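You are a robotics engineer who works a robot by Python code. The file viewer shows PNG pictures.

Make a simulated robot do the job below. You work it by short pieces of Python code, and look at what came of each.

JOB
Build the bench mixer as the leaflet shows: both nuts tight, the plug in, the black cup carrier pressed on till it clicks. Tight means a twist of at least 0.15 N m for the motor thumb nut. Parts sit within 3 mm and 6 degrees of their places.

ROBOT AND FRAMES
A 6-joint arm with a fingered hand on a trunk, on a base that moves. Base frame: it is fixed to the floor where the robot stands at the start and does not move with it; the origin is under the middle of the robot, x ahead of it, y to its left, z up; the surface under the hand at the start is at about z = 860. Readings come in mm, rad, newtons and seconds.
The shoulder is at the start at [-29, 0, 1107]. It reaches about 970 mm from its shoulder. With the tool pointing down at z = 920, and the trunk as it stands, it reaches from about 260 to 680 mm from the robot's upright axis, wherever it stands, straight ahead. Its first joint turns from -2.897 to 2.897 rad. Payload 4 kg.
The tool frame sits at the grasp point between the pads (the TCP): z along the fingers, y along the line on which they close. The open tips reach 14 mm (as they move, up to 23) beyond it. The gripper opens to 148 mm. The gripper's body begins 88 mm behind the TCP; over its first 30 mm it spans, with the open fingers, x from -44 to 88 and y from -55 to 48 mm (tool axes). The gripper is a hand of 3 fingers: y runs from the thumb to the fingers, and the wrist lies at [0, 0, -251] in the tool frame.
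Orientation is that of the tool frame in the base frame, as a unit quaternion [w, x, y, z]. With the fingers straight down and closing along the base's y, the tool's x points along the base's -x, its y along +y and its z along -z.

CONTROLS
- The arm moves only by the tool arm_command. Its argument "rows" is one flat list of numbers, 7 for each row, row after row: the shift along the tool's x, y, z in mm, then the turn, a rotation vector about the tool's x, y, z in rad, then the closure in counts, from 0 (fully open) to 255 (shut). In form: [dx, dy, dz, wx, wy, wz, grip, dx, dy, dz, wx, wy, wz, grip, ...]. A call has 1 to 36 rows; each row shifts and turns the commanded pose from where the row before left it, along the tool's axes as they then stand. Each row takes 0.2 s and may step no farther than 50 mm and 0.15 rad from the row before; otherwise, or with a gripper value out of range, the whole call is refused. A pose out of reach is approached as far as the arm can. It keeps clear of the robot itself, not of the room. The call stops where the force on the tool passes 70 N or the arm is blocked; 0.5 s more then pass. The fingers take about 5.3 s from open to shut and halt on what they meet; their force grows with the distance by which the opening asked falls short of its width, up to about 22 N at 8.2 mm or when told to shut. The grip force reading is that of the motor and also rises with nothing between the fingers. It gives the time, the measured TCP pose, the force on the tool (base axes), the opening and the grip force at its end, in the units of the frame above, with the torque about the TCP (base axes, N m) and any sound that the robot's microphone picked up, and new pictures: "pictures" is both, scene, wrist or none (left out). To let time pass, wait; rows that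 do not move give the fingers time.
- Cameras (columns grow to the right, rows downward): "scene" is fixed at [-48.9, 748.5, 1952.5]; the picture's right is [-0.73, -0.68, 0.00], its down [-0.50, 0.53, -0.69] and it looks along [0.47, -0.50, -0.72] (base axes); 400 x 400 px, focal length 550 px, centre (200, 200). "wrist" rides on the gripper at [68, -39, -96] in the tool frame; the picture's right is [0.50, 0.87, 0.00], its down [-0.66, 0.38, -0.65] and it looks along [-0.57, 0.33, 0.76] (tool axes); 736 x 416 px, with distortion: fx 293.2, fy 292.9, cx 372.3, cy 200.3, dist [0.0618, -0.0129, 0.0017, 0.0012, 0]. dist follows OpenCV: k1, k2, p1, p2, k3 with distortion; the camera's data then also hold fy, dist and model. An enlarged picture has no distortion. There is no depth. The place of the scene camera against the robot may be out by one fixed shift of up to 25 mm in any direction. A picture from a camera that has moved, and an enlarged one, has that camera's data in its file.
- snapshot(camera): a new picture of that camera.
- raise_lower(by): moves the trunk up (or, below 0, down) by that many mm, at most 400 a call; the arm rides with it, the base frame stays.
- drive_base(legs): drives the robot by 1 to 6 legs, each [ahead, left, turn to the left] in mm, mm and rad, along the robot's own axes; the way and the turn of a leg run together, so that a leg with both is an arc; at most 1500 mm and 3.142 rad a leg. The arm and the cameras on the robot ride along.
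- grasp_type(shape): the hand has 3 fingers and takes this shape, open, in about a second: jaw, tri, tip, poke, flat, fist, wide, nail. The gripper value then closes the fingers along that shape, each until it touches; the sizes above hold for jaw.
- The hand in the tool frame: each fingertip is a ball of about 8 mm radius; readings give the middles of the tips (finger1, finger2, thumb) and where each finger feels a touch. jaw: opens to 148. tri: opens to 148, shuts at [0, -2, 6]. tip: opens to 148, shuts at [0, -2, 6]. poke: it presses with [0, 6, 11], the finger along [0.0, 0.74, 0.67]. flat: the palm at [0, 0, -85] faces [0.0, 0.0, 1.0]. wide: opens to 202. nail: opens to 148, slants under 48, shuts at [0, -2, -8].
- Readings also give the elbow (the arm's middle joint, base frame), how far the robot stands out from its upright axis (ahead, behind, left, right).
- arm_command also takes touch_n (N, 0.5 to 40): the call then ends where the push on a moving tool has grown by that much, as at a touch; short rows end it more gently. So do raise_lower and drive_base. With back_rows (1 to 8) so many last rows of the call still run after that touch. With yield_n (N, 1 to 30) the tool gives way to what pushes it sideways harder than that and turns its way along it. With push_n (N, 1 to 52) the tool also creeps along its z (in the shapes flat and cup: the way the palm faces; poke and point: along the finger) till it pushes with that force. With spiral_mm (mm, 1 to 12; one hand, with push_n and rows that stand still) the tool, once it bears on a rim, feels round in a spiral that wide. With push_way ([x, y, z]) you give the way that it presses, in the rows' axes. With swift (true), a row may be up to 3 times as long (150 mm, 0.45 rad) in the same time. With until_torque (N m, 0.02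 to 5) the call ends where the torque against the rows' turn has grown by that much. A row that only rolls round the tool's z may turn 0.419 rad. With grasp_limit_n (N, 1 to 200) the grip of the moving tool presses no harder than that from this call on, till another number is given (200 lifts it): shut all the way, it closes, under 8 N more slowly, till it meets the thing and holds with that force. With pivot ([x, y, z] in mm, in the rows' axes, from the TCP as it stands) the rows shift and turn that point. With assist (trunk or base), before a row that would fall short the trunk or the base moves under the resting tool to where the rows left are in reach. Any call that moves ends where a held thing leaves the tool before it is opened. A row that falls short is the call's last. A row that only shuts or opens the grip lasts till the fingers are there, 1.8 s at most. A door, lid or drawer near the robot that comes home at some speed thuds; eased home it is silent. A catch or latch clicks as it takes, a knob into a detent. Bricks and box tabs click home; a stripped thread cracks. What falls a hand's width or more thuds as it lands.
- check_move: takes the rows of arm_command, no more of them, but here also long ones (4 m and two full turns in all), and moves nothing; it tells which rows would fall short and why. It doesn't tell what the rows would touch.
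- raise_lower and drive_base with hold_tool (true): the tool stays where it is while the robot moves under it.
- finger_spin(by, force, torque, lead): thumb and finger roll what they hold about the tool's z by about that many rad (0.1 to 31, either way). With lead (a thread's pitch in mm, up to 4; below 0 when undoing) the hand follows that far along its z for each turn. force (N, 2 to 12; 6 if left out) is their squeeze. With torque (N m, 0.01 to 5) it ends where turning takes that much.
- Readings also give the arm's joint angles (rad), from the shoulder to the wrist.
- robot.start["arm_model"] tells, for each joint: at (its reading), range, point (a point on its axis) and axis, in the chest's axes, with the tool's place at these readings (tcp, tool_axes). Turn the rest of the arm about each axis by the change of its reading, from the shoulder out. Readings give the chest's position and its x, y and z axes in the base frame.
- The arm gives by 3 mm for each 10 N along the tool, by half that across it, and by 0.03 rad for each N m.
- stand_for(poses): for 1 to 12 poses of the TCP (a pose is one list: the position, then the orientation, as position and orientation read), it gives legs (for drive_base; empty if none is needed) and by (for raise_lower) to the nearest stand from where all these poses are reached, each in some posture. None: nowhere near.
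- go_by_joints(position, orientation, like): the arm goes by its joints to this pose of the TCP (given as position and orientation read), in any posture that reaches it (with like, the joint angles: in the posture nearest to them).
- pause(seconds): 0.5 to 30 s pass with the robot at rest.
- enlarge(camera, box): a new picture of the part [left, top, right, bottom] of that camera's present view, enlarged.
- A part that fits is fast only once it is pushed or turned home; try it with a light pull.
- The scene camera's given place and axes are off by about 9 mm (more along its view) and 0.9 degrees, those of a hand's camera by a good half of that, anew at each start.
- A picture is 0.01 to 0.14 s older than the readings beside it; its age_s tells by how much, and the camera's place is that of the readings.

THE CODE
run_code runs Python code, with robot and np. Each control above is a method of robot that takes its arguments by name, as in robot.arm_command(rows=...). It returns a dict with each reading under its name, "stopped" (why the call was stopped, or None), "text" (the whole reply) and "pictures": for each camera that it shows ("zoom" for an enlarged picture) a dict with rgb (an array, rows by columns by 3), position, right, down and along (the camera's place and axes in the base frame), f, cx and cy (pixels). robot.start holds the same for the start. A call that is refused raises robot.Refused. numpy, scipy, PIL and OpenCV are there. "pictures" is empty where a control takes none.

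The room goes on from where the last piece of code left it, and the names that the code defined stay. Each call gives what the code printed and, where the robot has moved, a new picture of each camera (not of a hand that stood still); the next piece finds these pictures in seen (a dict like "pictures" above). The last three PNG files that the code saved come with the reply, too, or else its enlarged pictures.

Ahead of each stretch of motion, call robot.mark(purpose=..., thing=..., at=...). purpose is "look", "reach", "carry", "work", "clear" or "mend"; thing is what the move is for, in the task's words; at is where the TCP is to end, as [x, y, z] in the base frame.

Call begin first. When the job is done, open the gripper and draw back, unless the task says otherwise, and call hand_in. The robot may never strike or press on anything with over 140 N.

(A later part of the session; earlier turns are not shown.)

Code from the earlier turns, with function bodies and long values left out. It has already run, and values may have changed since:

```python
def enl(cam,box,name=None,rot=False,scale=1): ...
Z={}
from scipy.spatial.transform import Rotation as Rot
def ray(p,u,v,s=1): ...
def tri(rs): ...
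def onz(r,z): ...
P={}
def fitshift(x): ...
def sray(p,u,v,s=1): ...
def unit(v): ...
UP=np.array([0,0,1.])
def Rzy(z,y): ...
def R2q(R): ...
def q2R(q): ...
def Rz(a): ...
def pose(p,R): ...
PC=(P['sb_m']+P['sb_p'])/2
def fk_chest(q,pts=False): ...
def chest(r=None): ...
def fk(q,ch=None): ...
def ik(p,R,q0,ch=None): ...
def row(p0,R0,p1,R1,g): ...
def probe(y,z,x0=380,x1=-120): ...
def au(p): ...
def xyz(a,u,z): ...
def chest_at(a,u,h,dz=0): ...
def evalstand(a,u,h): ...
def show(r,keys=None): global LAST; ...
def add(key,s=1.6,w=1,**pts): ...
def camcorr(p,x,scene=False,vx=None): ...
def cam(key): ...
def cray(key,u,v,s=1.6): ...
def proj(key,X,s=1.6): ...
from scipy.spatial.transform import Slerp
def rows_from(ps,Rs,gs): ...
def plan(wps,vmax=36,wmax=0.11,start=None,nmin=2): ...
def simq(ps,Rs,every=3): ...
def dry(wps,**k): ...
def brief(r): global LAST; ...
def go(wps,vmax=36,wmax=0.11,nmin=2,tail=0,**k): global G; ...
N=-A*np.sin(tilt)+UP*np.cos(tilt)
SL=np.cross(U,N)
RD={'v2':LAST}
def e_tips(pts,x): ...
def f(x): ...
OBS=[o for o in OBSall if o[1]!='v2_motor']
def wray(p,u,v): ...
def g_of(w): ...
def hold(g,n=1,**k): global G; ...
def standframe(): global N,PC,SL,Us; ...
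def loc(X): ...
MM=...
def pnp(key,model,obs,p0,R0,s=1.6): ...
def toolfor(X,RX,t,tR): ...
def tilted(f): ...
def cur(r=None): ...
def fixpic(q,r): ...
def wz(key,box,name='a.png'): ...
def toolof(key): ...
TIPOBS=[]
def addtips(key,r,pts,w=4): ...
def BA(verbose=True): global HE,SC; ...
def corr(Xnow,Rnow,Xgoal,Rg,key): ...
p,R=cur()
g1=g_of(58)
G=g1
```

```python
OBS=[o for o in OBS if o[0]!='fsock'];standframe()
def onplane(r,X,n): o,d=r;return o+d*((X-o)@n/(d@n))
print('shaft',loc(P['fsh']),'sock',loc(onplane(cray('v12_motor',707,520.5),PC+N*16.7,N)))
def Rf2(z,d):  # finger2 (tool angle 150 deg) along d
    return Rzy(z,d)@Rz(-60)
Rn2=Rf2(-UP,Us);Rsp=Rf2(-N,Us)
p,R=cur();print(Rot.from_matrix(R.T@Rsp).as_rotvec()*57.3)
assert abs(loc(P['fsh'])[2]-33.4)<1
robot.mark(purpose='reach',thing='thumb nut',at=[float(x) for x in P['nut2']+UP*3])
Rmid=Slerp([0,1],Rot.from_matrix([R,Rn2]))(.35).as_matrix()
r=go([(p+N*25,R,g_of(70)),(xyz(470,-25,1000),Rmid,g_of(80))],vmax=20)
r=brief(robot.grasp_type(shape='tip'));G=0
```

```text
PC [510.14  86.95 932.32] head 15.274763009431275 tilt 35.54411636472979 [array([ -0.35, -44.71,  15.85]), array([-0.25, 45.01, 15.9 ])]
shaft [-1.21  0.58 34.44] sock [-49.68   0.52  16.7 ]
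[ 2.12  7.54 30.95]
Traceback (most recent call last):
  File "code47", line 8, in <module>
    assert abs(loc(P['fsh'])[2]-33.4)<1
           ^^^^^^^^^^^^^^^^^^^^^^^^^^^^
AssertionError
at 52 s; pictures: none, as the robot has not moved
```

```python
mp,mR=pnp('v12_motor',MM,dict(hp=(648,186),shaft=(495,494),sock=(707,520.5),e1=(360,505),e2=(438,540),e4=(739,178),e3=(627,98)),PC+N*3,Rzy(-N,-SL))
print([loc(mp+mR@np.array(MM[k])) for k in ('hp','hm','shaft','sock')])
for n,(u,v),(u2,v2) in (('e3',(627,98),(635,132)),('e4',(739,178),(757,251)),('e1',(360,505),(231,726)),('e2',(438,540),(364,843))):
    print(n,loc(tri([cray('v12_motor',u,v),cray('s_12',u2,v2,2.5)])[0]))
Z['s_12b']=enl('scene',[192,218,217,243],'c.png',False,2.5)
wz('v12_a',[300,30,480,150])
```

```text
res [ 0.3  2.  -0.5 -1.4  1.   0.3 -1.7  1.7  0.7 -1.9  0.7 -1.5 -0.7  0.6]
[array([ -0.84, -44.26,   3.77]), array([-1.15, 45.73,  2.96]), array([-1.31,  1.01, 33.76]), array([-50.13,   0.68,  16.45])]
e3 [  9.74 -52.95   3.22]
e4 [-11.73 -52.68   3.01]
e1 [ 9.58 54.27  2.5 ]
e2 [-11.44  54.36   3.47]
at 52 s; pictures: c.png, a.png
```

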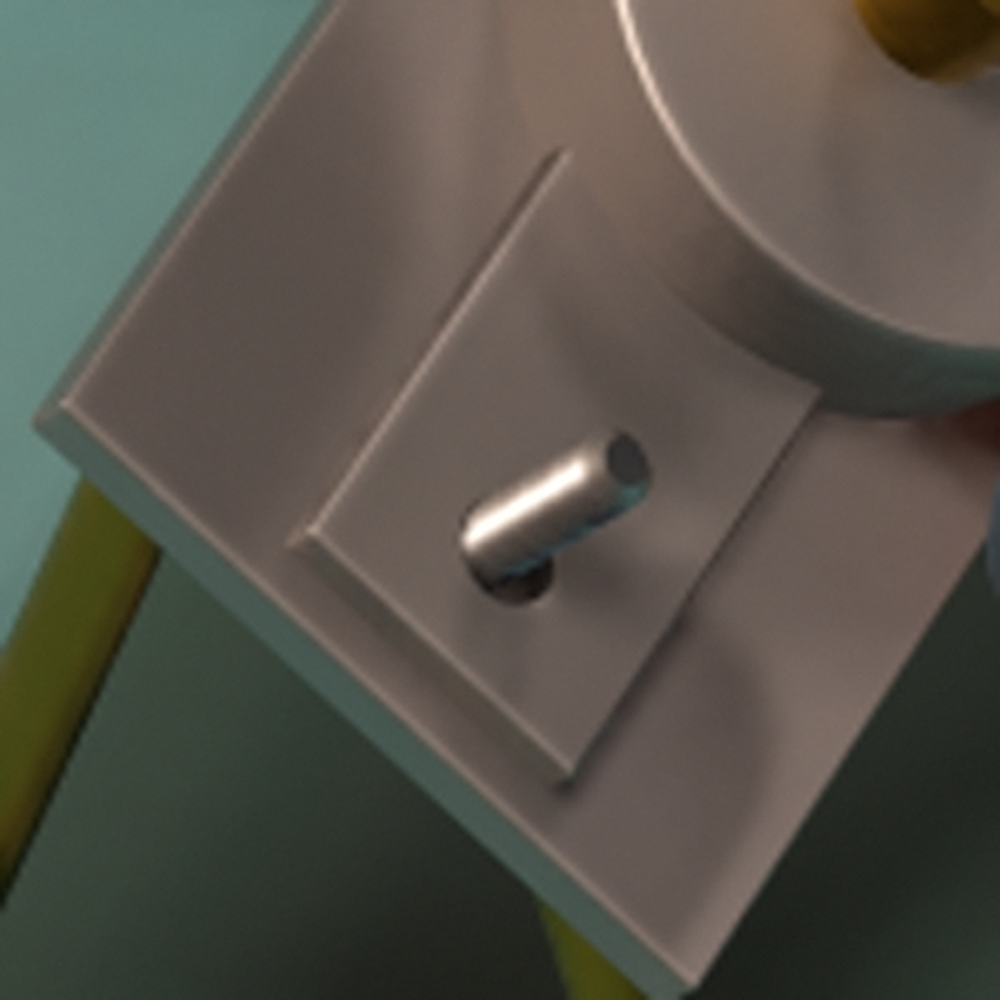

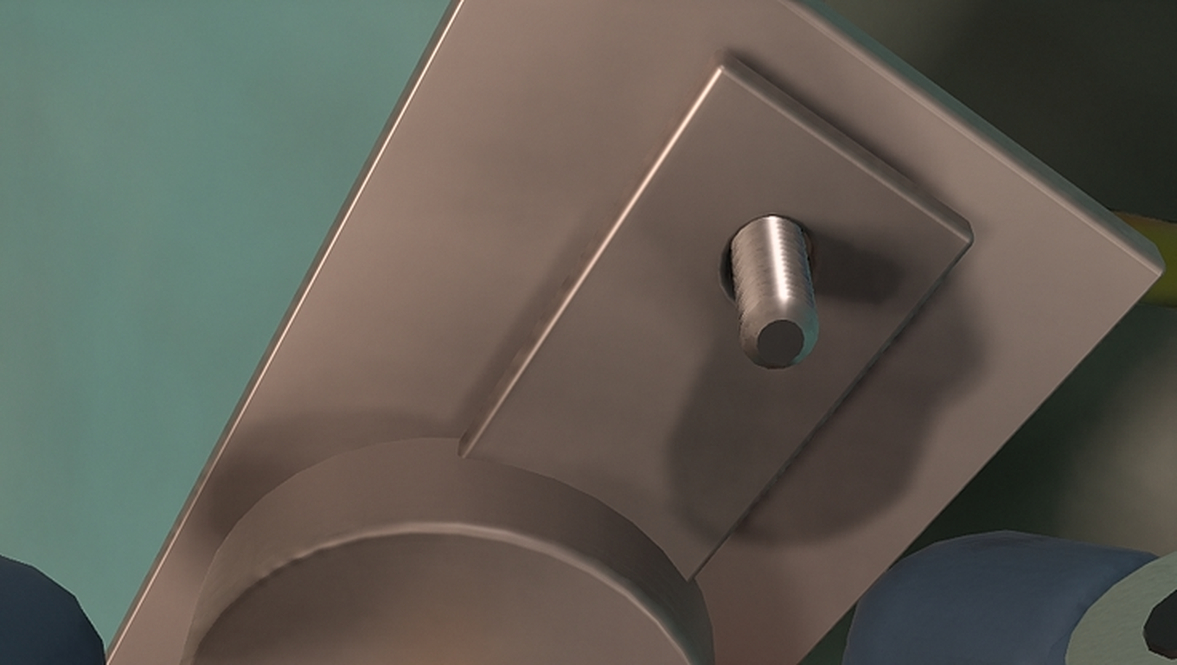

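```python
p,R=cur()
robot.mark(purpose='reach',thing='thumb nut',at=[float(x) for x in P['nut2']+UP*3])
Rmid=Slerp([0,1],Rot.from_matrix([R,Rn2]))(.35).as_matrix()
r=go([(p+N*25,R,g_of(70)),(xyz(470,-25,1000),Rmid,g_of(80))],vmax=20)
r=brief(robot.grasp_type(shape='tip'));G=0
```

```text
time_s: 53.5
position: [460.1, 104.4, 999.9]
orientation: [-0.183, 0.731, -0.652, 0.087]
wrist_force: [0.6, 0.5, -0.1]
torque: [0.0, 0.03, 0.03]
gripper_width: 80.1
grasp_force: 0.1
fingertips: [[41.8, 23.6, 6.1], [-42.6, 23.8, 6.7], [-0.3, -48.3, 5.3]]
joint angles: [-0.806, 0.089, 0.0, 2.234, -0.778, 0.504, -1.567]
joints allow a turn about the tool's z of: [4.538, -1.396]
stops so far: 1
au [471.18 -24.17 999.9 ]
time_s: 54.4
position: [460.3, 104.4, 999.9]
orientation: [-0.183, 0.732, -0.651, 0.087]
wrist_force: [-0.9, 0.5, 0.0]
torque: [0.02, 0.03, 0.01]
gripper_width: 143.3
grasp_force: 0.0
fingertips: [[69.3, 40.9, 5.9], [-70.7, 40.6, 6.0], [-0.6, -80.9, 6.0]]
joint angles: [-0.805, 0.089, 0.0, 2.236, -0.778, 0.504, -1.567]
stops so far: 1
au [471.37 -24.22 999.9 ]
at 54 s; pictures: scene, wrist
```

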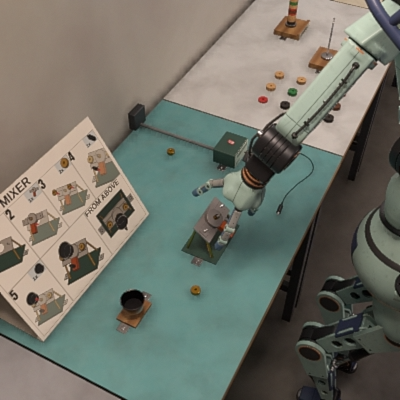

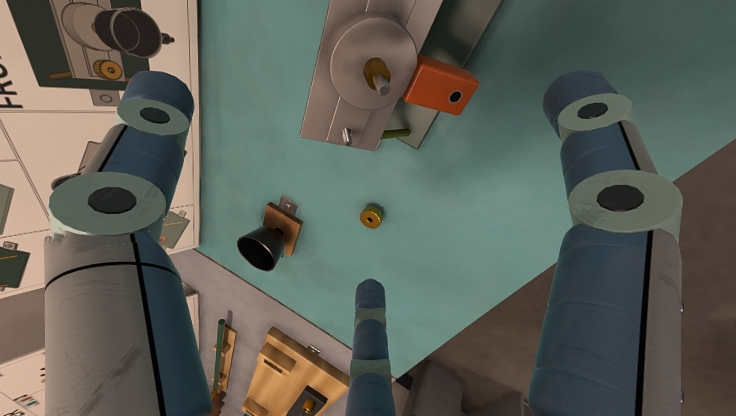

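```python
wz('v13_a',[225,50,505,280],'b.png')
n2=P['nut2']
p,R=cur()
wps=[(xyz(476,70,985),Slerp([0,1],Rot.from_matrix([R,Rn2]))(.8).as_matrix(),g_of(80)),(n2+UP*32,Rn2,g_of(32))]
r=go(wps,vmax=10.5,tail=1)
wz('v14_a',[245,60,505,260],'a.png')
```

```text
time_s: 59.0
position: [432.7, 231.7, 901.6]
orientation: [-0.002, -0.612, 0.791, -0.002]
wrist_force: [-0.2, -0.3, -0.7]
torque: [0.02, 0.01, 0.01]
gripper_width: 33.3
grasp_force: 0.2
fingertips: [[21.7, 13.6, 6.3], [-21.7, 12.1, 7.0], [-0.5, -24.8, 5.2]]
joint angles: [-0.841, 0.595, 0.0, 1.658, -0.155, 0.799, -1.688]
joints allow a turn about the tool's z of: [4.712, -1.222]
stops so far: 1
au [479.29 105.79 901.6 ]
at 59 s; pictures: scene, wrist, b.png, a.png
```

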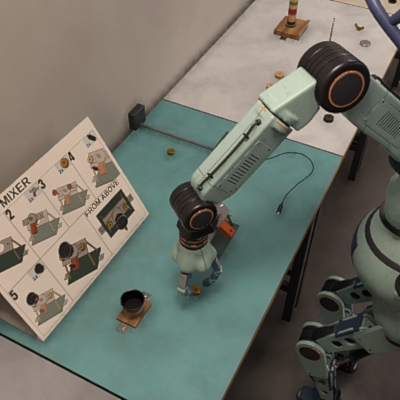

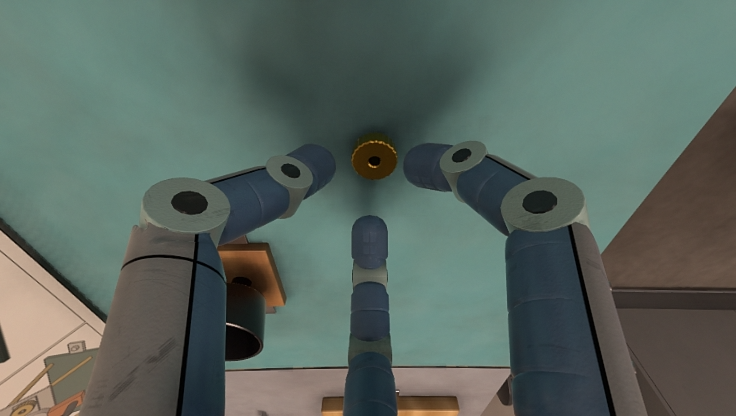

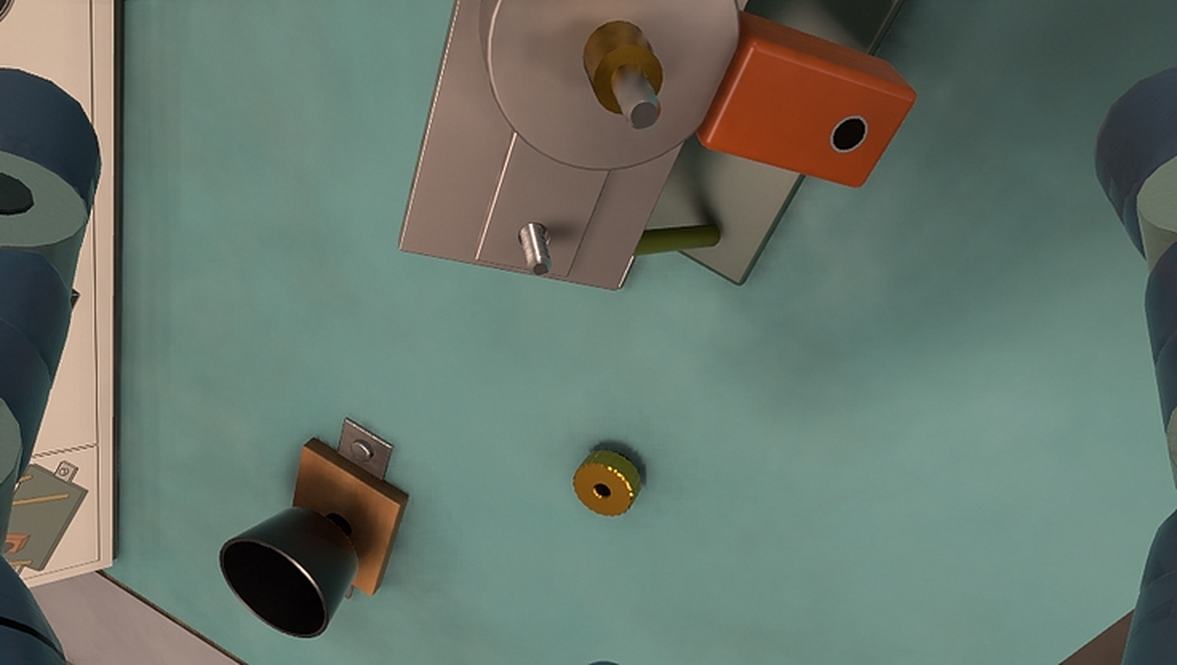

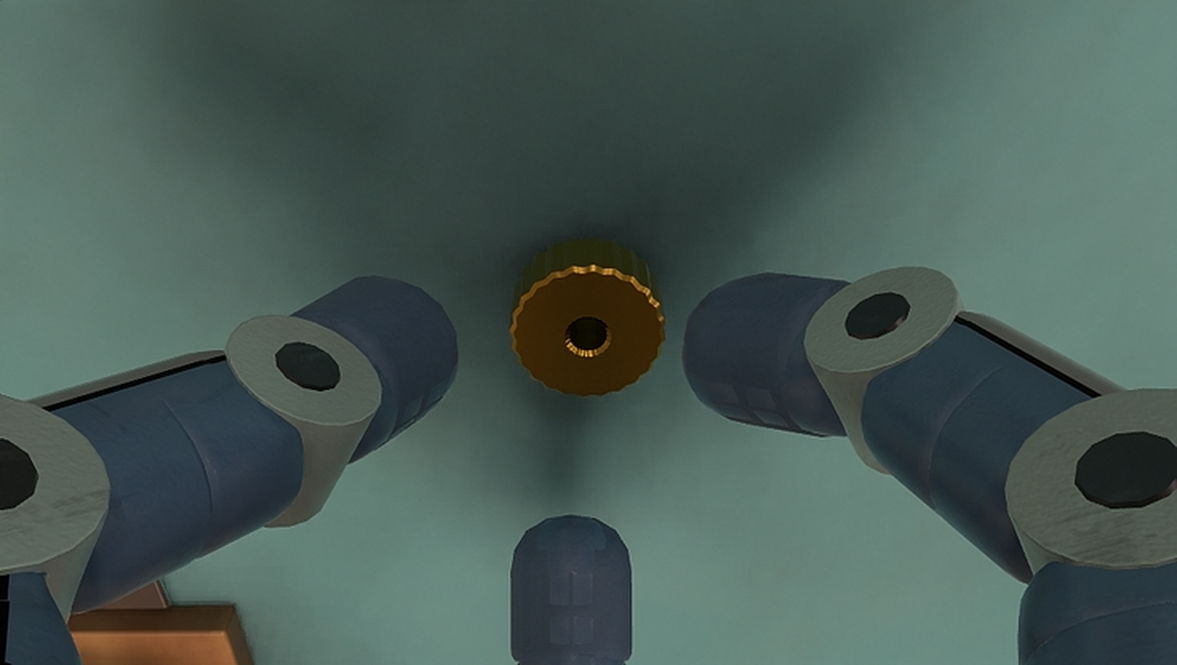

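```python
add('v13_a',pl_hi_p=(399,250),pl_lo_p=(619,291),tip_p=(540.5,269),cupscrew_m=(361,451),fsh=(644,115),fsock=(849,134),nut2=(602,490.5))
add('v13_a',w=3,cuptop=(275,587))
add('v12_motor',fsock=(707,520.5))
add('v14_a',nut2=(588,336))
addtips('v14_a',RD['v14'],[(762,351),(571,576),(379,355)])
BA(['nut2','fsh','fsock','cuptop','nut1']);standframe()
print(loc(P['fsh']),loc(P['fsock']))
n2=P['nut2']
print([np.linalg.norm(onz(cray('v14_a',u,v),n2[2])-n2) for u,v in ((510,332),(666,332),(588,396))])
p,R=toolof('v14_a');print(R.T@(n2-p))
print('knurl bottom',tri([cray('v14_a',588,238),(n2-Us*10,UP)])[0]-n2)
for k,X,uv,w in TIPOBS: print(proj(k,X),uv*1.6)
```

```text
cuptop [495.05 362.75 908.55] au [574.82 215.05 908.55] sd [1.03 1.61 1.33]
fsh [489.19  81.77 960.37] au [493.04 -53.84 960.37] sd [0.32 0.54 0.78]
fsock [461.18  73.99 917.57] au [463.97 -53.74 917.57] sd [0.44 0.83 1.73]
nut1 [808.09 -69.06 872.4 ] au [ 759.15 -285.43  872.4 ] sd [0.49 0.62 0.91]
nut2 [430.08 232.19 870.63] au [476.91 106.97 870.63] sd [0.42 0.87 1.05]
cost 55.0 HE [ 0.42 -3.31  0.55] [0.37 0.37 0.2 ] sd [0.29 0.35 0.67] [0.08 0.06 0.11]
{'v1': [-0.11, 0.18, 0.13, 0.04, 0.02, -0.01], 'v10': [-0.58, -0.14, -0.1, 0.01, 0.02, -0.01], 'v11': [0.22, 0.14, -0.27, -0.02, -0.02, 0.01], 'v12': [-0.29, 0.02, 0.14, 0.03, 0.03, -0.02], 'v13': [0.71, 0.03, 0.13, 0.0, -0.04, -0.02], 'v14': [0.47, 0.33, 0.12, 0.02, -0.02, -0.01], 'v2': [-0.43, 0.35, -0.39, 0.05, 0.01, -0.04], 'v3': [0.22, 0.16, 0.03, 0.0, -0.01, 0.01], 'v6': [0.19, -0.34, -0.1, -0.09, 0.02, 0.03], 'v7': [0.11, -0.21, 0.04, 0.0, -0.01, -0.01], 'v8': [-0.18, -0.25, -0.1, 0.0, 0.0, 0.01], 'v9': [-0.19, -0.36, 0.39, 0.02, -0.0, 0.05], 'w': [-0.79, 0.45, 0.02, -0.03, -0.01, 0.03]}
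PC [509.56  86.69 933.01] head 15.466169066315153 tilt 35.554528214119955 [array([ -0.32, -44.68,  15.89]), array([-0.24, 45.05, 15.85])]
[-1.13  0.69 34.44] [-49.67   0.66  16.52]
[np.float64(11.580709021574684), np.float64(11.835916019916574), np.float64(11.08145275791999)]
[ 0.67  2.5  31.29]
knurl bottom [  2.54  -9.68 -12.02]
[899.72 176.53] [920. 160.]
[578.54 534.53] [586. 535.]
[262.01 171.01] [246. 168.]
[759.34 358.27] [762. 351.]
[572.96 563.91] [571. 576.]
[396.12 364.66] [379. 355.]
at 59 s; pictures: none, as the robot has not moved
```

```python
def seen2cmd(X,key): return np.array(X)+cur()[0]-toolof(key)[0]
t=seen2cmd(n2,'v14_a')
r=go([(t+UP*16,Rn2,G),(t+UP*2.5,Rn2,G)],vmax=4,touch_n=2.5)
r=hold(g_of(8),3,grasp_limit_n=8)
wz('v15_a',[245,90,505,270],'a.png')
```

```text
time_s: 61.4
position: [430.1, 233.2, 874.9]
orientation: [0.0, -0.609, 0.793, -0.001]
wrist_force: [-0.3, -0.1, 0.2]
torque: [-0.01, -0.03, -0.03]
gripper_width: 34.7
grasp_force: 0.1
fingertips: [[21.7, 13.6, 6.3], [-21.7, 12.1, 7.0], [0.1, -25.5, 6.1]]
joint angles: [-0.841, 0.639, 0.0, 1.672, -0.168, 0.738, -1.669]
joints allow a turn about the tool's z of: [4.538, -1.222]
stops so far: 1
stopped in row 9: the force on the tool changed by as much as was asked; the commanded pose now lies on the row's line, as far along as the tool got
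au [477.2  107.94 874.9 ]
time_s: 62.7
position: [430.1, 233.2, 875.1]
orientation: [0.001, -0.609, 0.793, -0.001]
wrist_force: [0.1, 0.3, 0.9]
mean force: [-0.25, -0.06, 0.15]
torque: [-0.02, 0.0, -0.01]
gripper_width: 23.5
grasp_force: 6.9
fingertips: [[16.1, 8.5, 5.1], [-13.7, 8.2, 3.8], [0.4, -18.0, 4.9]]
touch: [[9.1, 6.4, 4.6], [-9.1, 5.6, 3.7], [1.1, -11.5, 4.7]]
joint angles: [-0.841, 0.639, 0.0, 1.672, -0.168, 0.738, -1.667]
joints allow a turn about the tool's z of: [4.538, -1.222]
stops so far: 1
au [477.2  107.94 875.1 ]
at 63 s; pictures: scene, wrist, a.png
```

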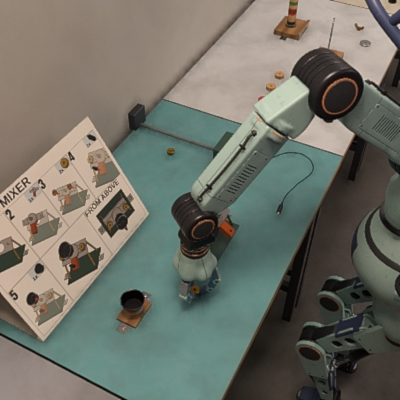

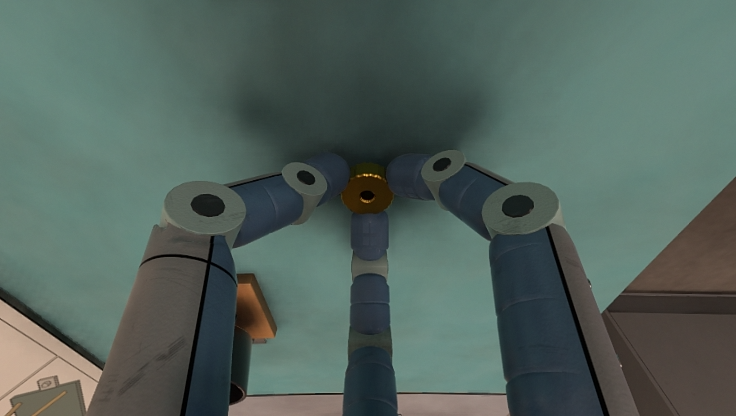

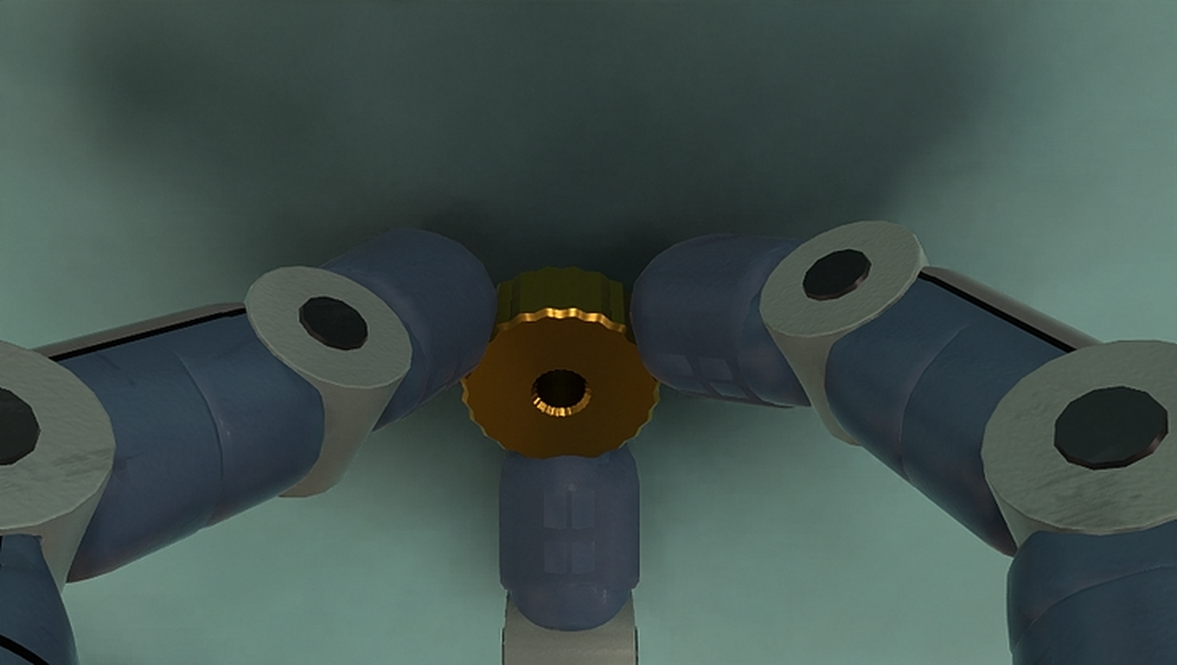

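```python
wz('v15_b',[325,150,415,220],'a.png')
p,R=toolof('v15_a')
X=onz(cray('v15_a',561,392),n2[2]);print(R.T@(X-p),[np.linalg.norm(onz(cray('v15_a',u,v),n2[2])-X) for u,v in ((461,386),(661,390),(560,459))])
```

```text
[-1.12 -0.38  4.26] [np.float64(11.646290807415399), np.float64(11.674024096341837), np.float64(10.706114247122576)]
at 63 s; pictures: a.png
```

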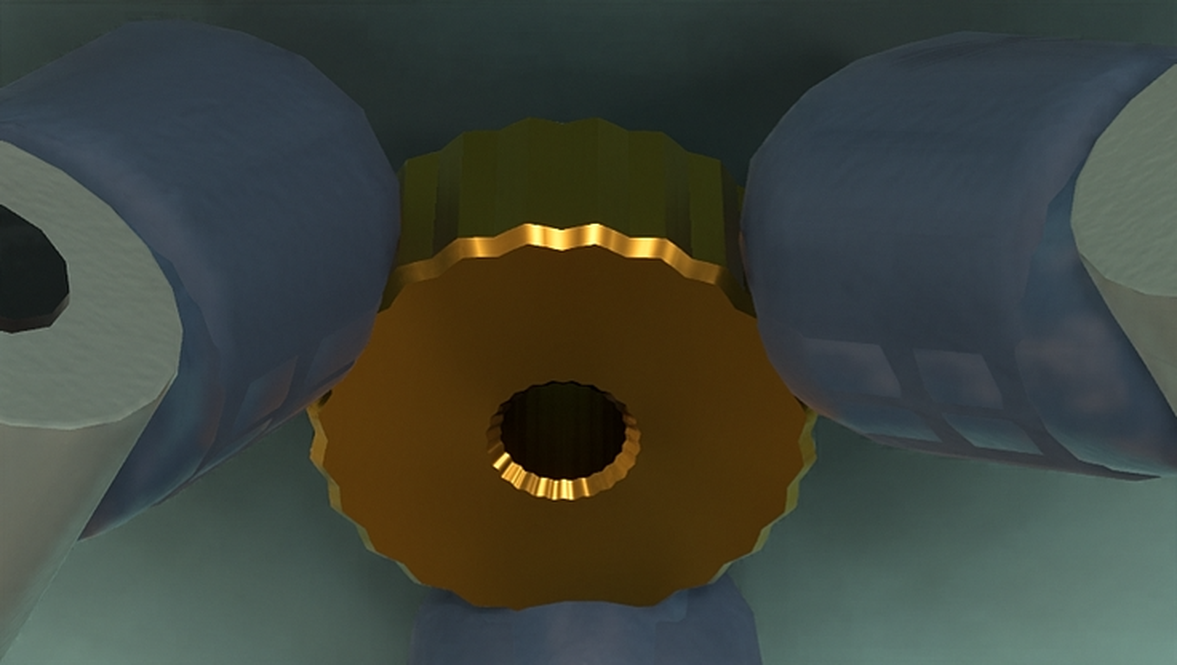

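```python
Rsp=Rf2(-N,Us);p,R=cur()
sp=P['tip_p']
robot.mark(purpose='carry',thing='thumb nut',at=[float(x) for x in sp+N*18])
S=Slerp([0,1],Rot.from_matrix([R,Rsp]))
wps=[(p+UP*18,R,G),(xyz(478,70,955),S(.45).as_matrix(),G),(sp+N*44+Us*12,S(.93).as_matrix(),G),(sp+N*30,Rsp,G)]
r=go(wps,vmax=15)
wz('v16_a',[245,0,505,230],'a.png')
Z['s_16']=enl('scene',[180,205,240,265],'c.png',False,2.5)
```

```text
time_s: 65.8
position: [470.4, 121.1, 970.1]
orientation: [0.282, -0.584, 0.752, -0.115]
wrist_force: [-0.2, 0.4, -0.2]
torque: [-0.02, 0.0, 0.0]
gripper_width: 24.5
grasp_force: 8.0
fingertips: [[14.5, 7.7, 4.5], [-13.7, 8.2, 3.8], [0.4, -18.0, 4.9]]
touch: [[9.0, 5.7, 3.2], [-8.6, 5.3, 4.4], [1.0, -12.3, 5.0]]
joint angles: [-0.906, 0.22, 0.0, 2.288, -1.435, 0.576, -0.489]
joints allow a turn about the tool's z of: [3.491, -2.443]
stops so far: 1
au [485.62 -10.89 970.1 ]
at 66 s; pictures: scene, wrist, a.png, c.png
```

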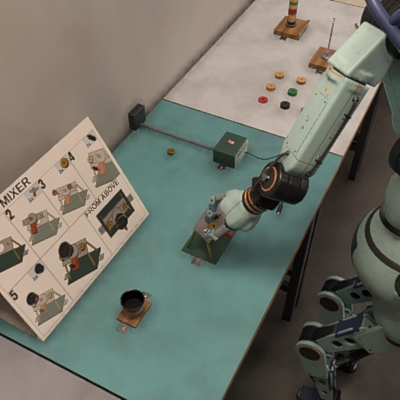

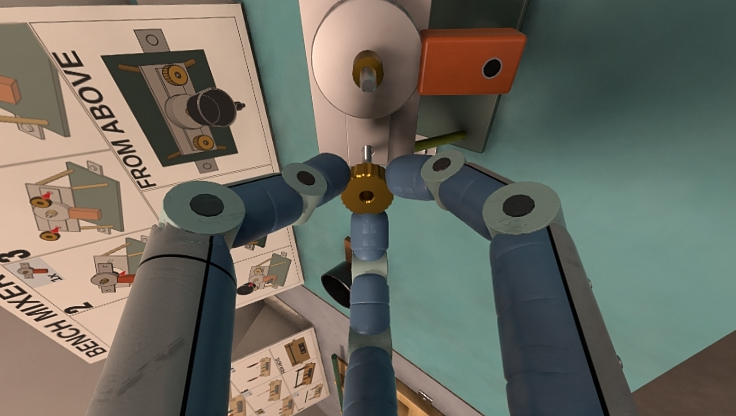

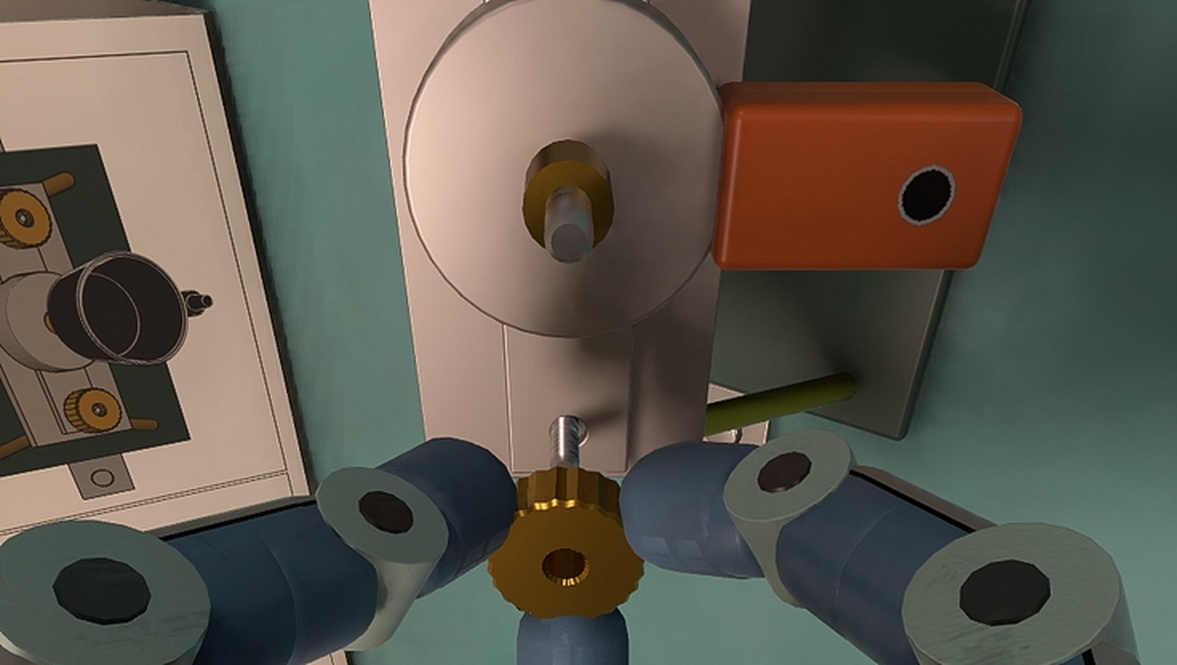

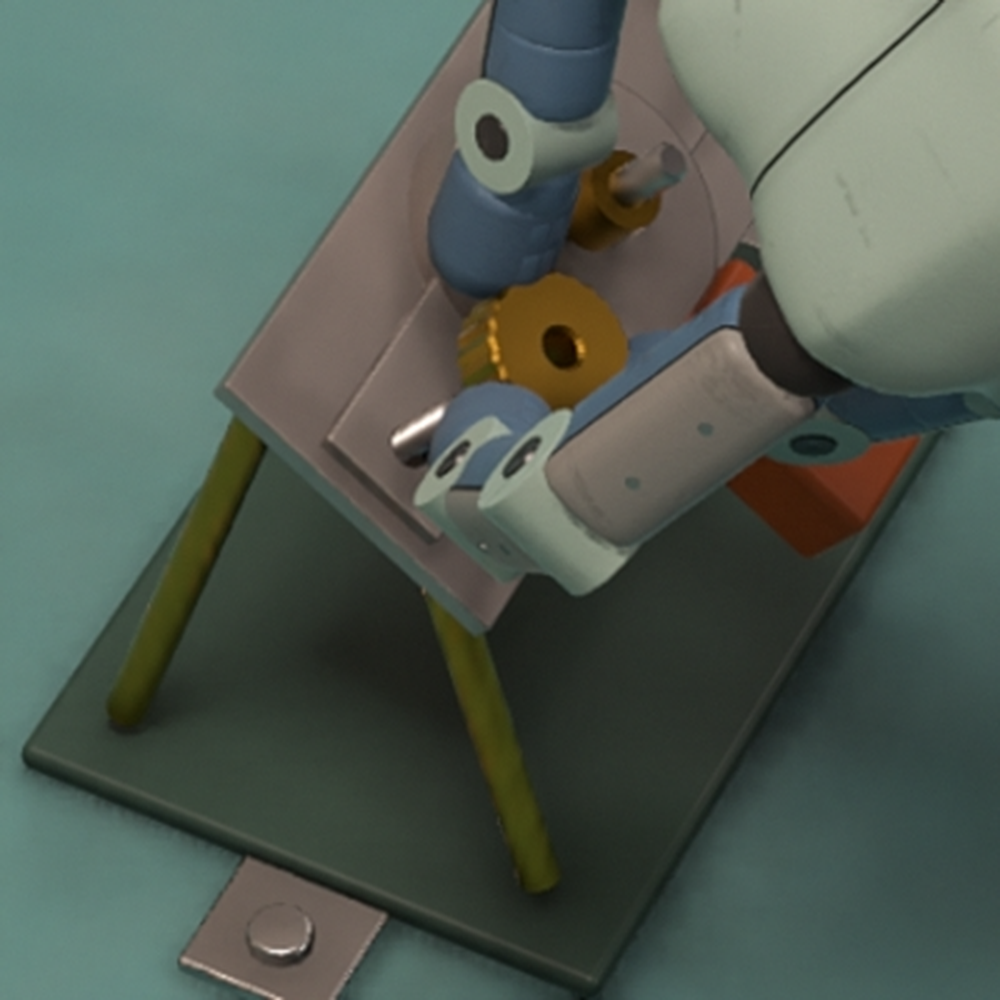

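```python
add('v16_a',fsh=(570.5,242.5),fsock=(927,195),n16=(565.5,566.5))
add('s_16',s=2.5,fsh=(672,162),pl_hi_p=(223,387),n16=(564,347),screw_p=(280,930))
BA(['n16']);standframe()
print(loc(P['n16']),loc(P['tip_p']),proj('v16_a',P['tip_p']-N*13),loc(P['fsock']))
p,R=toolof('v16_a');print(R.T@(P['n16']-p),loc(p),np.array([SL,Us,N])@R[:,2]*57.3)
wz('v16_b',[325,135,415,220],'a.png')
```

```text
n16 [473.42 123.01 967.53] au [489.04  -9.87 967.53] sd [0.4  0.62 0.75]
cost 55.5 HE [ 0.41 -3.32  0.54] [0.37 0.37 0.2 ] sd [0.28 0.35 0.64] [0.08 0.06 0.11]
{'v1': [-0.11, 0.18, 0.13, 0.04, 0.02, -0.01], 'v10': [-0.59, -0.14, -0.1, 0.01, 0.02, -0.01], 'v11': [0.22, 0.15, -0.26, -0.02, -0.02, 0.01], 'v12': [-0.3, 0.01, 0.16, 0.03, 0.03, -0.01], 'v13': [0.69, 0.06, 0.15, 0.0, -0.04, -0.02], 'v14': [0.47, 0.34, 0.12, 0.02, -0.02, -0.01], 'v16': [0.05, -0.06, -0.09, -0.0, -0.0, -0.0], 'v2': [-0.42, 0.35, -0.39, 0.05, 0.01, -0.04], 'v3': [0.22, 0.16, 0.03, 0.0, -0.01, 0.01], 'v6': [0.19, -0.33, -0.09, -0.09, 0.02, 0.03], 'v7': [0.12, -0.21, 0.05, 0.0, -0.01, -0.01], 'v8': [-0.18, -0.24, -0.1, 0.01, 0.0, 0.01], 'v9': [-0.19, -0.35, 0.39, 0.02, -0.0, 0.05], 'w': [-0.79, 0.45, 0.04, -0.03, -0.01, 0.03]}
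PC [509.56  86.7  933.02] head 15.463435409659747 tilt 35.53634435680251 [array([ -0.33, -44.7 ,  15.89]), array([-0.24, 45.05, 15.86])]
[-0.41 44.63 42.71] [-0.24 45.05 15.86] [566.07 427.57] [-49.75   0.64  16.47]
[-0.56 -0.82  3.2 ] [-1.4  44.54 45.91] [ -0.07   0.1  -57.3 ]
at 66 s; pictures: a.png
```

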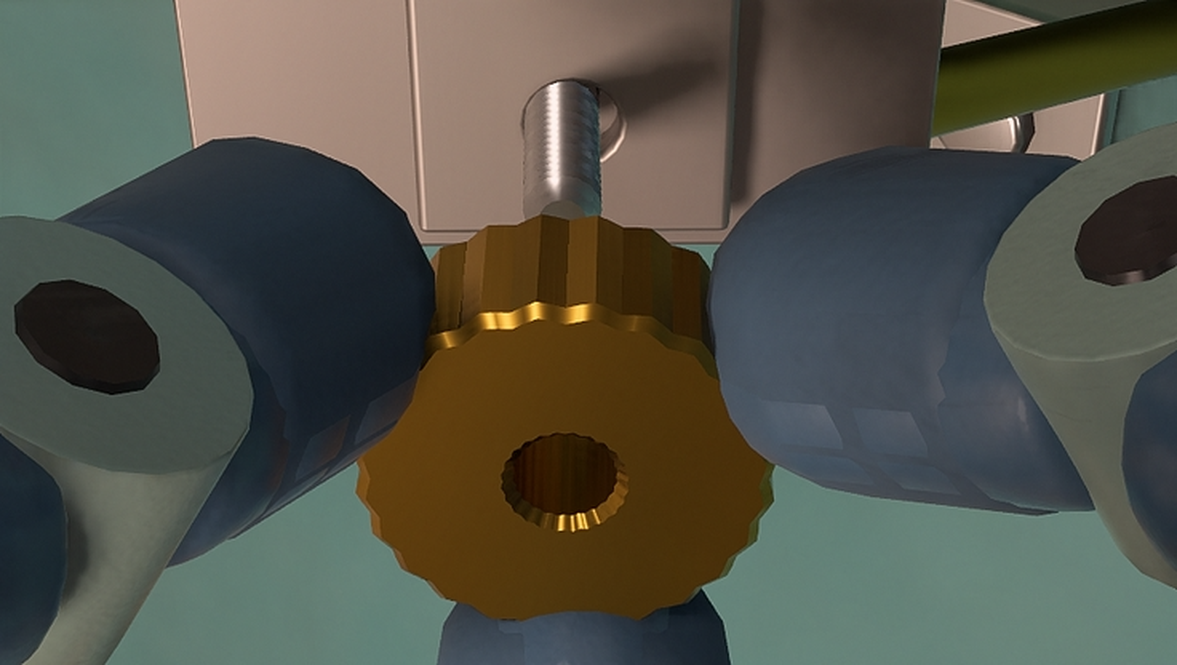

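```python
p16,R=cur();d=Us*0.4+SL*0.17
r=go([(p16+d-N*5,R,G),(p16+d-N*19,R,G)],vmax=2.5,touch_n=2.5)
print('moved',loc(cur()[0])-loc(p16))
wz('v17_a',[245,40,505,250],'a.png')
Z['s_17']=enl('scene',[180,205,240,265],'c.png',False,2.5)
```

```text
time_s: 68.1
position: [481.8, 124.4, 956.0]
orientation: [0.282, -0.584, 0.752, -0.115]
wrist_force: [0.2, -0.5, -1.1]
torque: [0.0, 0.05, 0.01]
gripper_width: 24.1
grasp_force: 7.9
fingertips: [[14.9, 8.3, 3.6], [-13.7, 8.2, 3.8], [0.4, -18.0, 4.9]]
touch: [[8.7, 6.6, 5.0], [-8.6, 4.4, 4.0], [1.1, -12.8, 5.1]]
joint angles: [-0.878, 0.265, 0.0, 2.271, -1.497, 0.557, -0.44]
joints allow a turn about the tool's z of: [3.316, -2.443]
stops so far: 1
au [497.48 -10.8  956.  ]
moved [  1.07   0.09 -18.06]
at 68 s; pictures: scene, wrist, a.png, c.png
```

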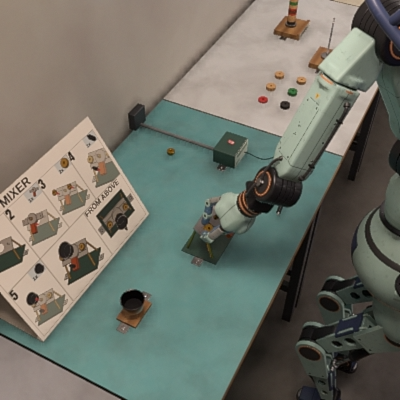

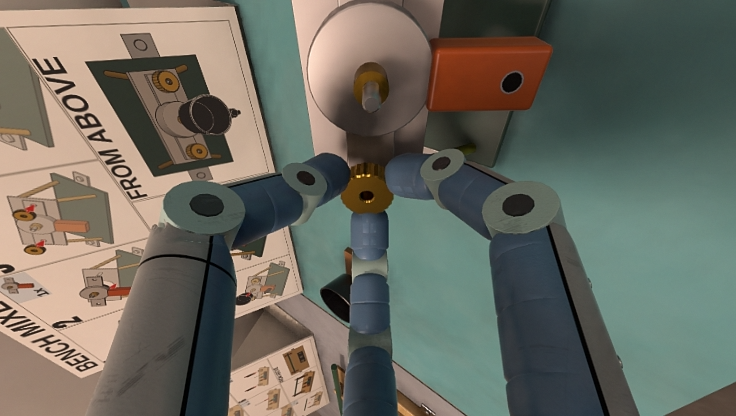

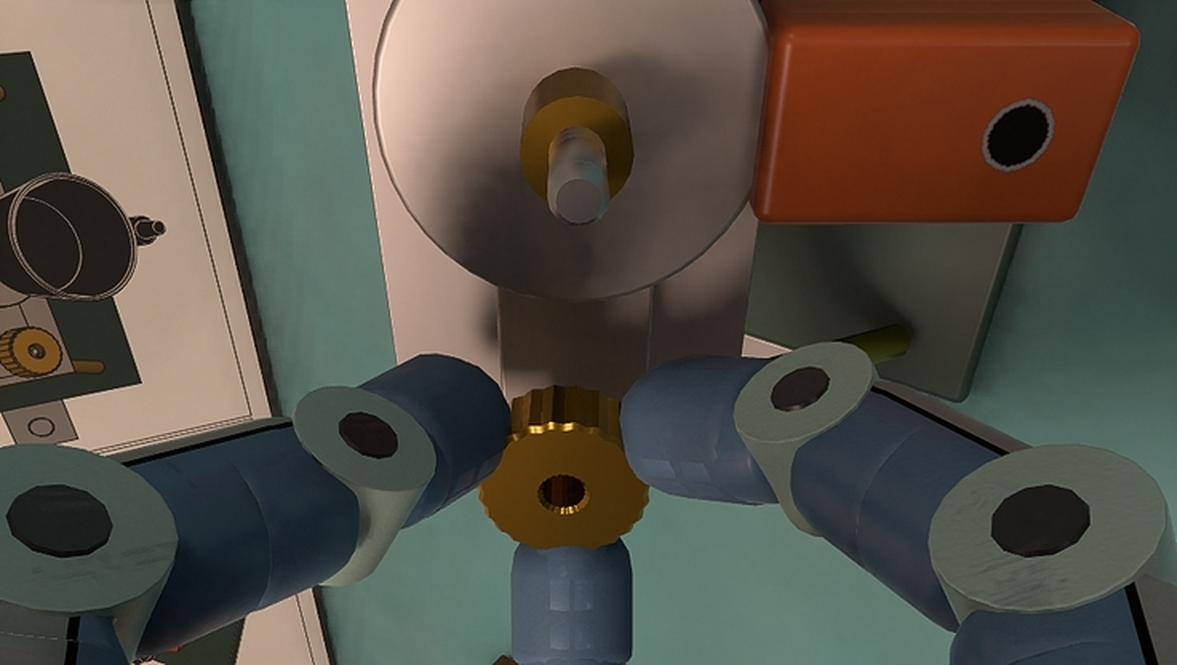

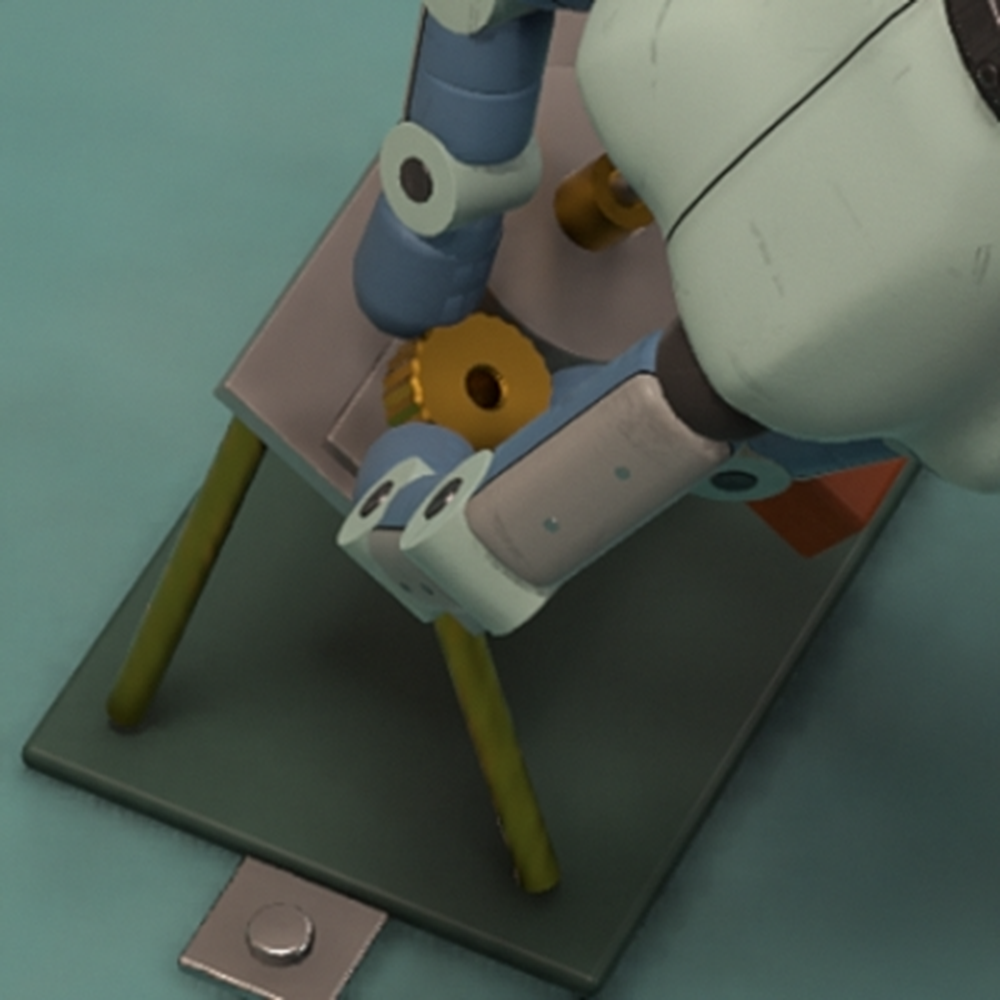

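```python
print(loc(tri([cray('v17_a',563,494),cray('s_17',488,386,2.5)])[0]))
p17,R=cur()
r=brief(robot.arm_command(rows=[0,0,1,0,0,0,G]*8,touch_n=2.5))
print('moved',loc(cur()[0])-loc(p17))
wz('v18_a',[245,40,505,250],'a.png')
Z['s_18']=enl('scene',[180,205,240,265],'c.png',False,2.5)
```

```text
[ 0.67 44.91 24.66]
time_s: 69.8
position: [484.3, 125.2, 952.2]
orientation: [0.282, -0.584, 0.752, -0.115]
wrist_force: [0.0, -2.0, -2.1]
torque: [-0.02, -0.04, 0.03]
gripper_width: 24.0
grasp_force: 8.5
fingertips: [[15.1, 8.0, 5.1], [-13.4, 7.9, 4.0], [0.4, -18.0, 4.9]]
touch: [[10.3, 5.8, 5.0], [-8.5, 5.7, 3.8], [1.1, -11.7, 5.0]]
joint angles: [-0.871, 0.278, 0.0, 2.267, -1.515, 0.553, -0.426]
joints allow a turn about the tool's z of: [3.316, -2.618]
stops so far: 1
stopped in row 6: the force on the tool changed by as much as was asked; the commanded pose now lies on the row's line, as far along as the tool got
au [500.11 -10.71 952.2 ]
moved [-0.25 -0.1  -4.9 ]
at 70 s; pictures: scene, wrist, a.png, c.png
```

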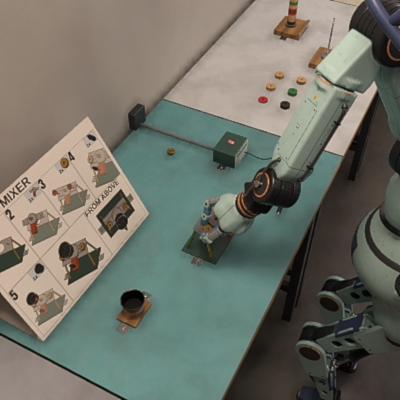

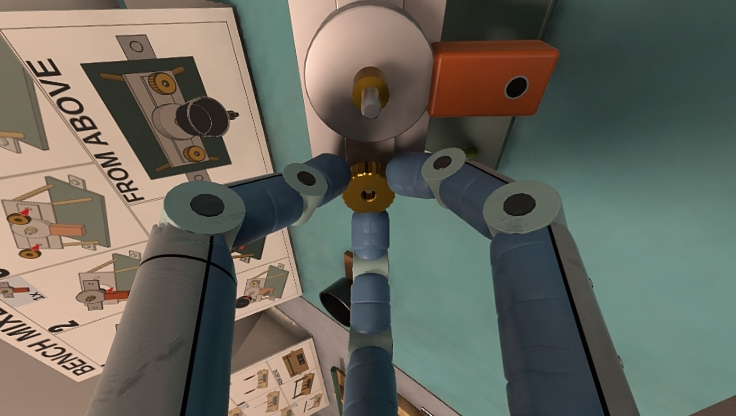

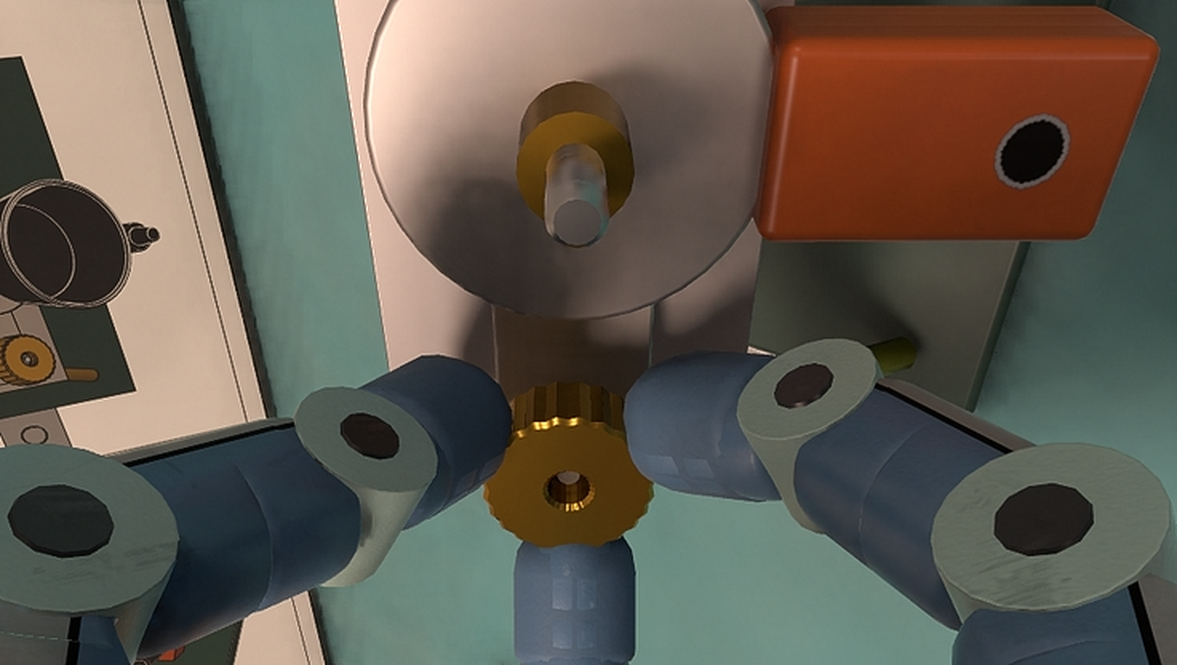

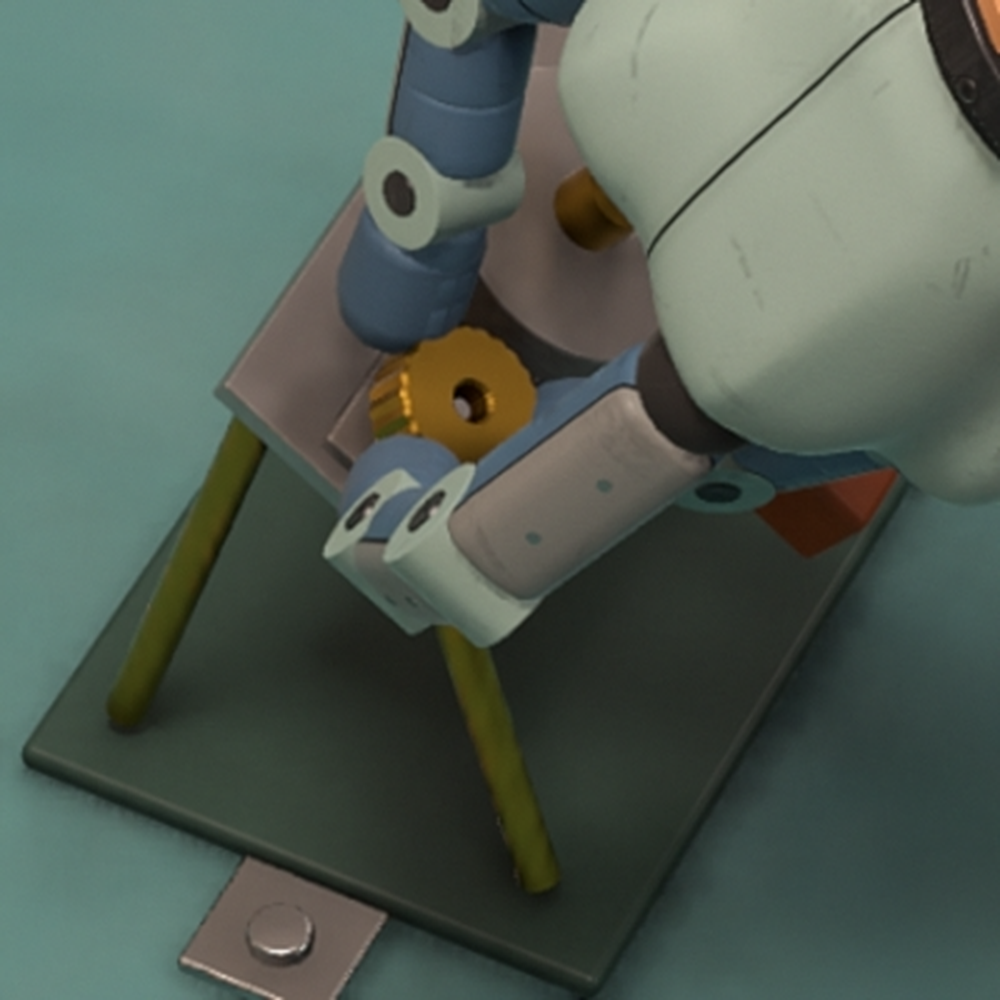

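```python
print(loc(tri([cray('v18_a',569,490.5),cray('s_18',473,401,2.5)])[0]))
p18,R=cur()
robot.mark(purpose='work',thing='thumb nut',at=[float(x) for x in p18-N*3])
r=brief(robot.finger_spin(by=6.3,lead=0.8,torque=0.2,force=6))
print('moved',loc(cur()[0])-loc(p18),loc(cur()[0]))
wz('v19_a',[245,40,505,250],'a.png')
Z['s_19']=enl('scene',[180,205,240,265],'c.png',False,2.5)
```

```text
[-0.23 44.62 19.33]
time_s: 99.4
position: [497.3, 133.5, 968.7]
orientation: [0.109, 0.795, 0.51, 0.308]
wrist_force: [1.8, -0.1, 2.5]
mean force: [1.09, 0.54, 0.84]
torque: [0.01, 0.02, 0.0]
gripper_width: 0.0
grasp_force: 0.9
fingertips: [[5.9, 5.0, 8.0], [-9.8, 4.9, 6.9], [0.1, -6.1, 6.1]]
joint angles: [-0.885, 0.274, 0.0, 2.229, -1.485, 0.609, 2.85]
stops so far: 1
fingers rolled: 3.735
strokes: 3
stopped: the grip shut on nothing
au [514.87  -6.24 968.7 ]
moved [20.71  4.76  5.54] [19.9  49.42 28.72]
at 99 s; pictures: scene, wrist, a.png, c.png
```

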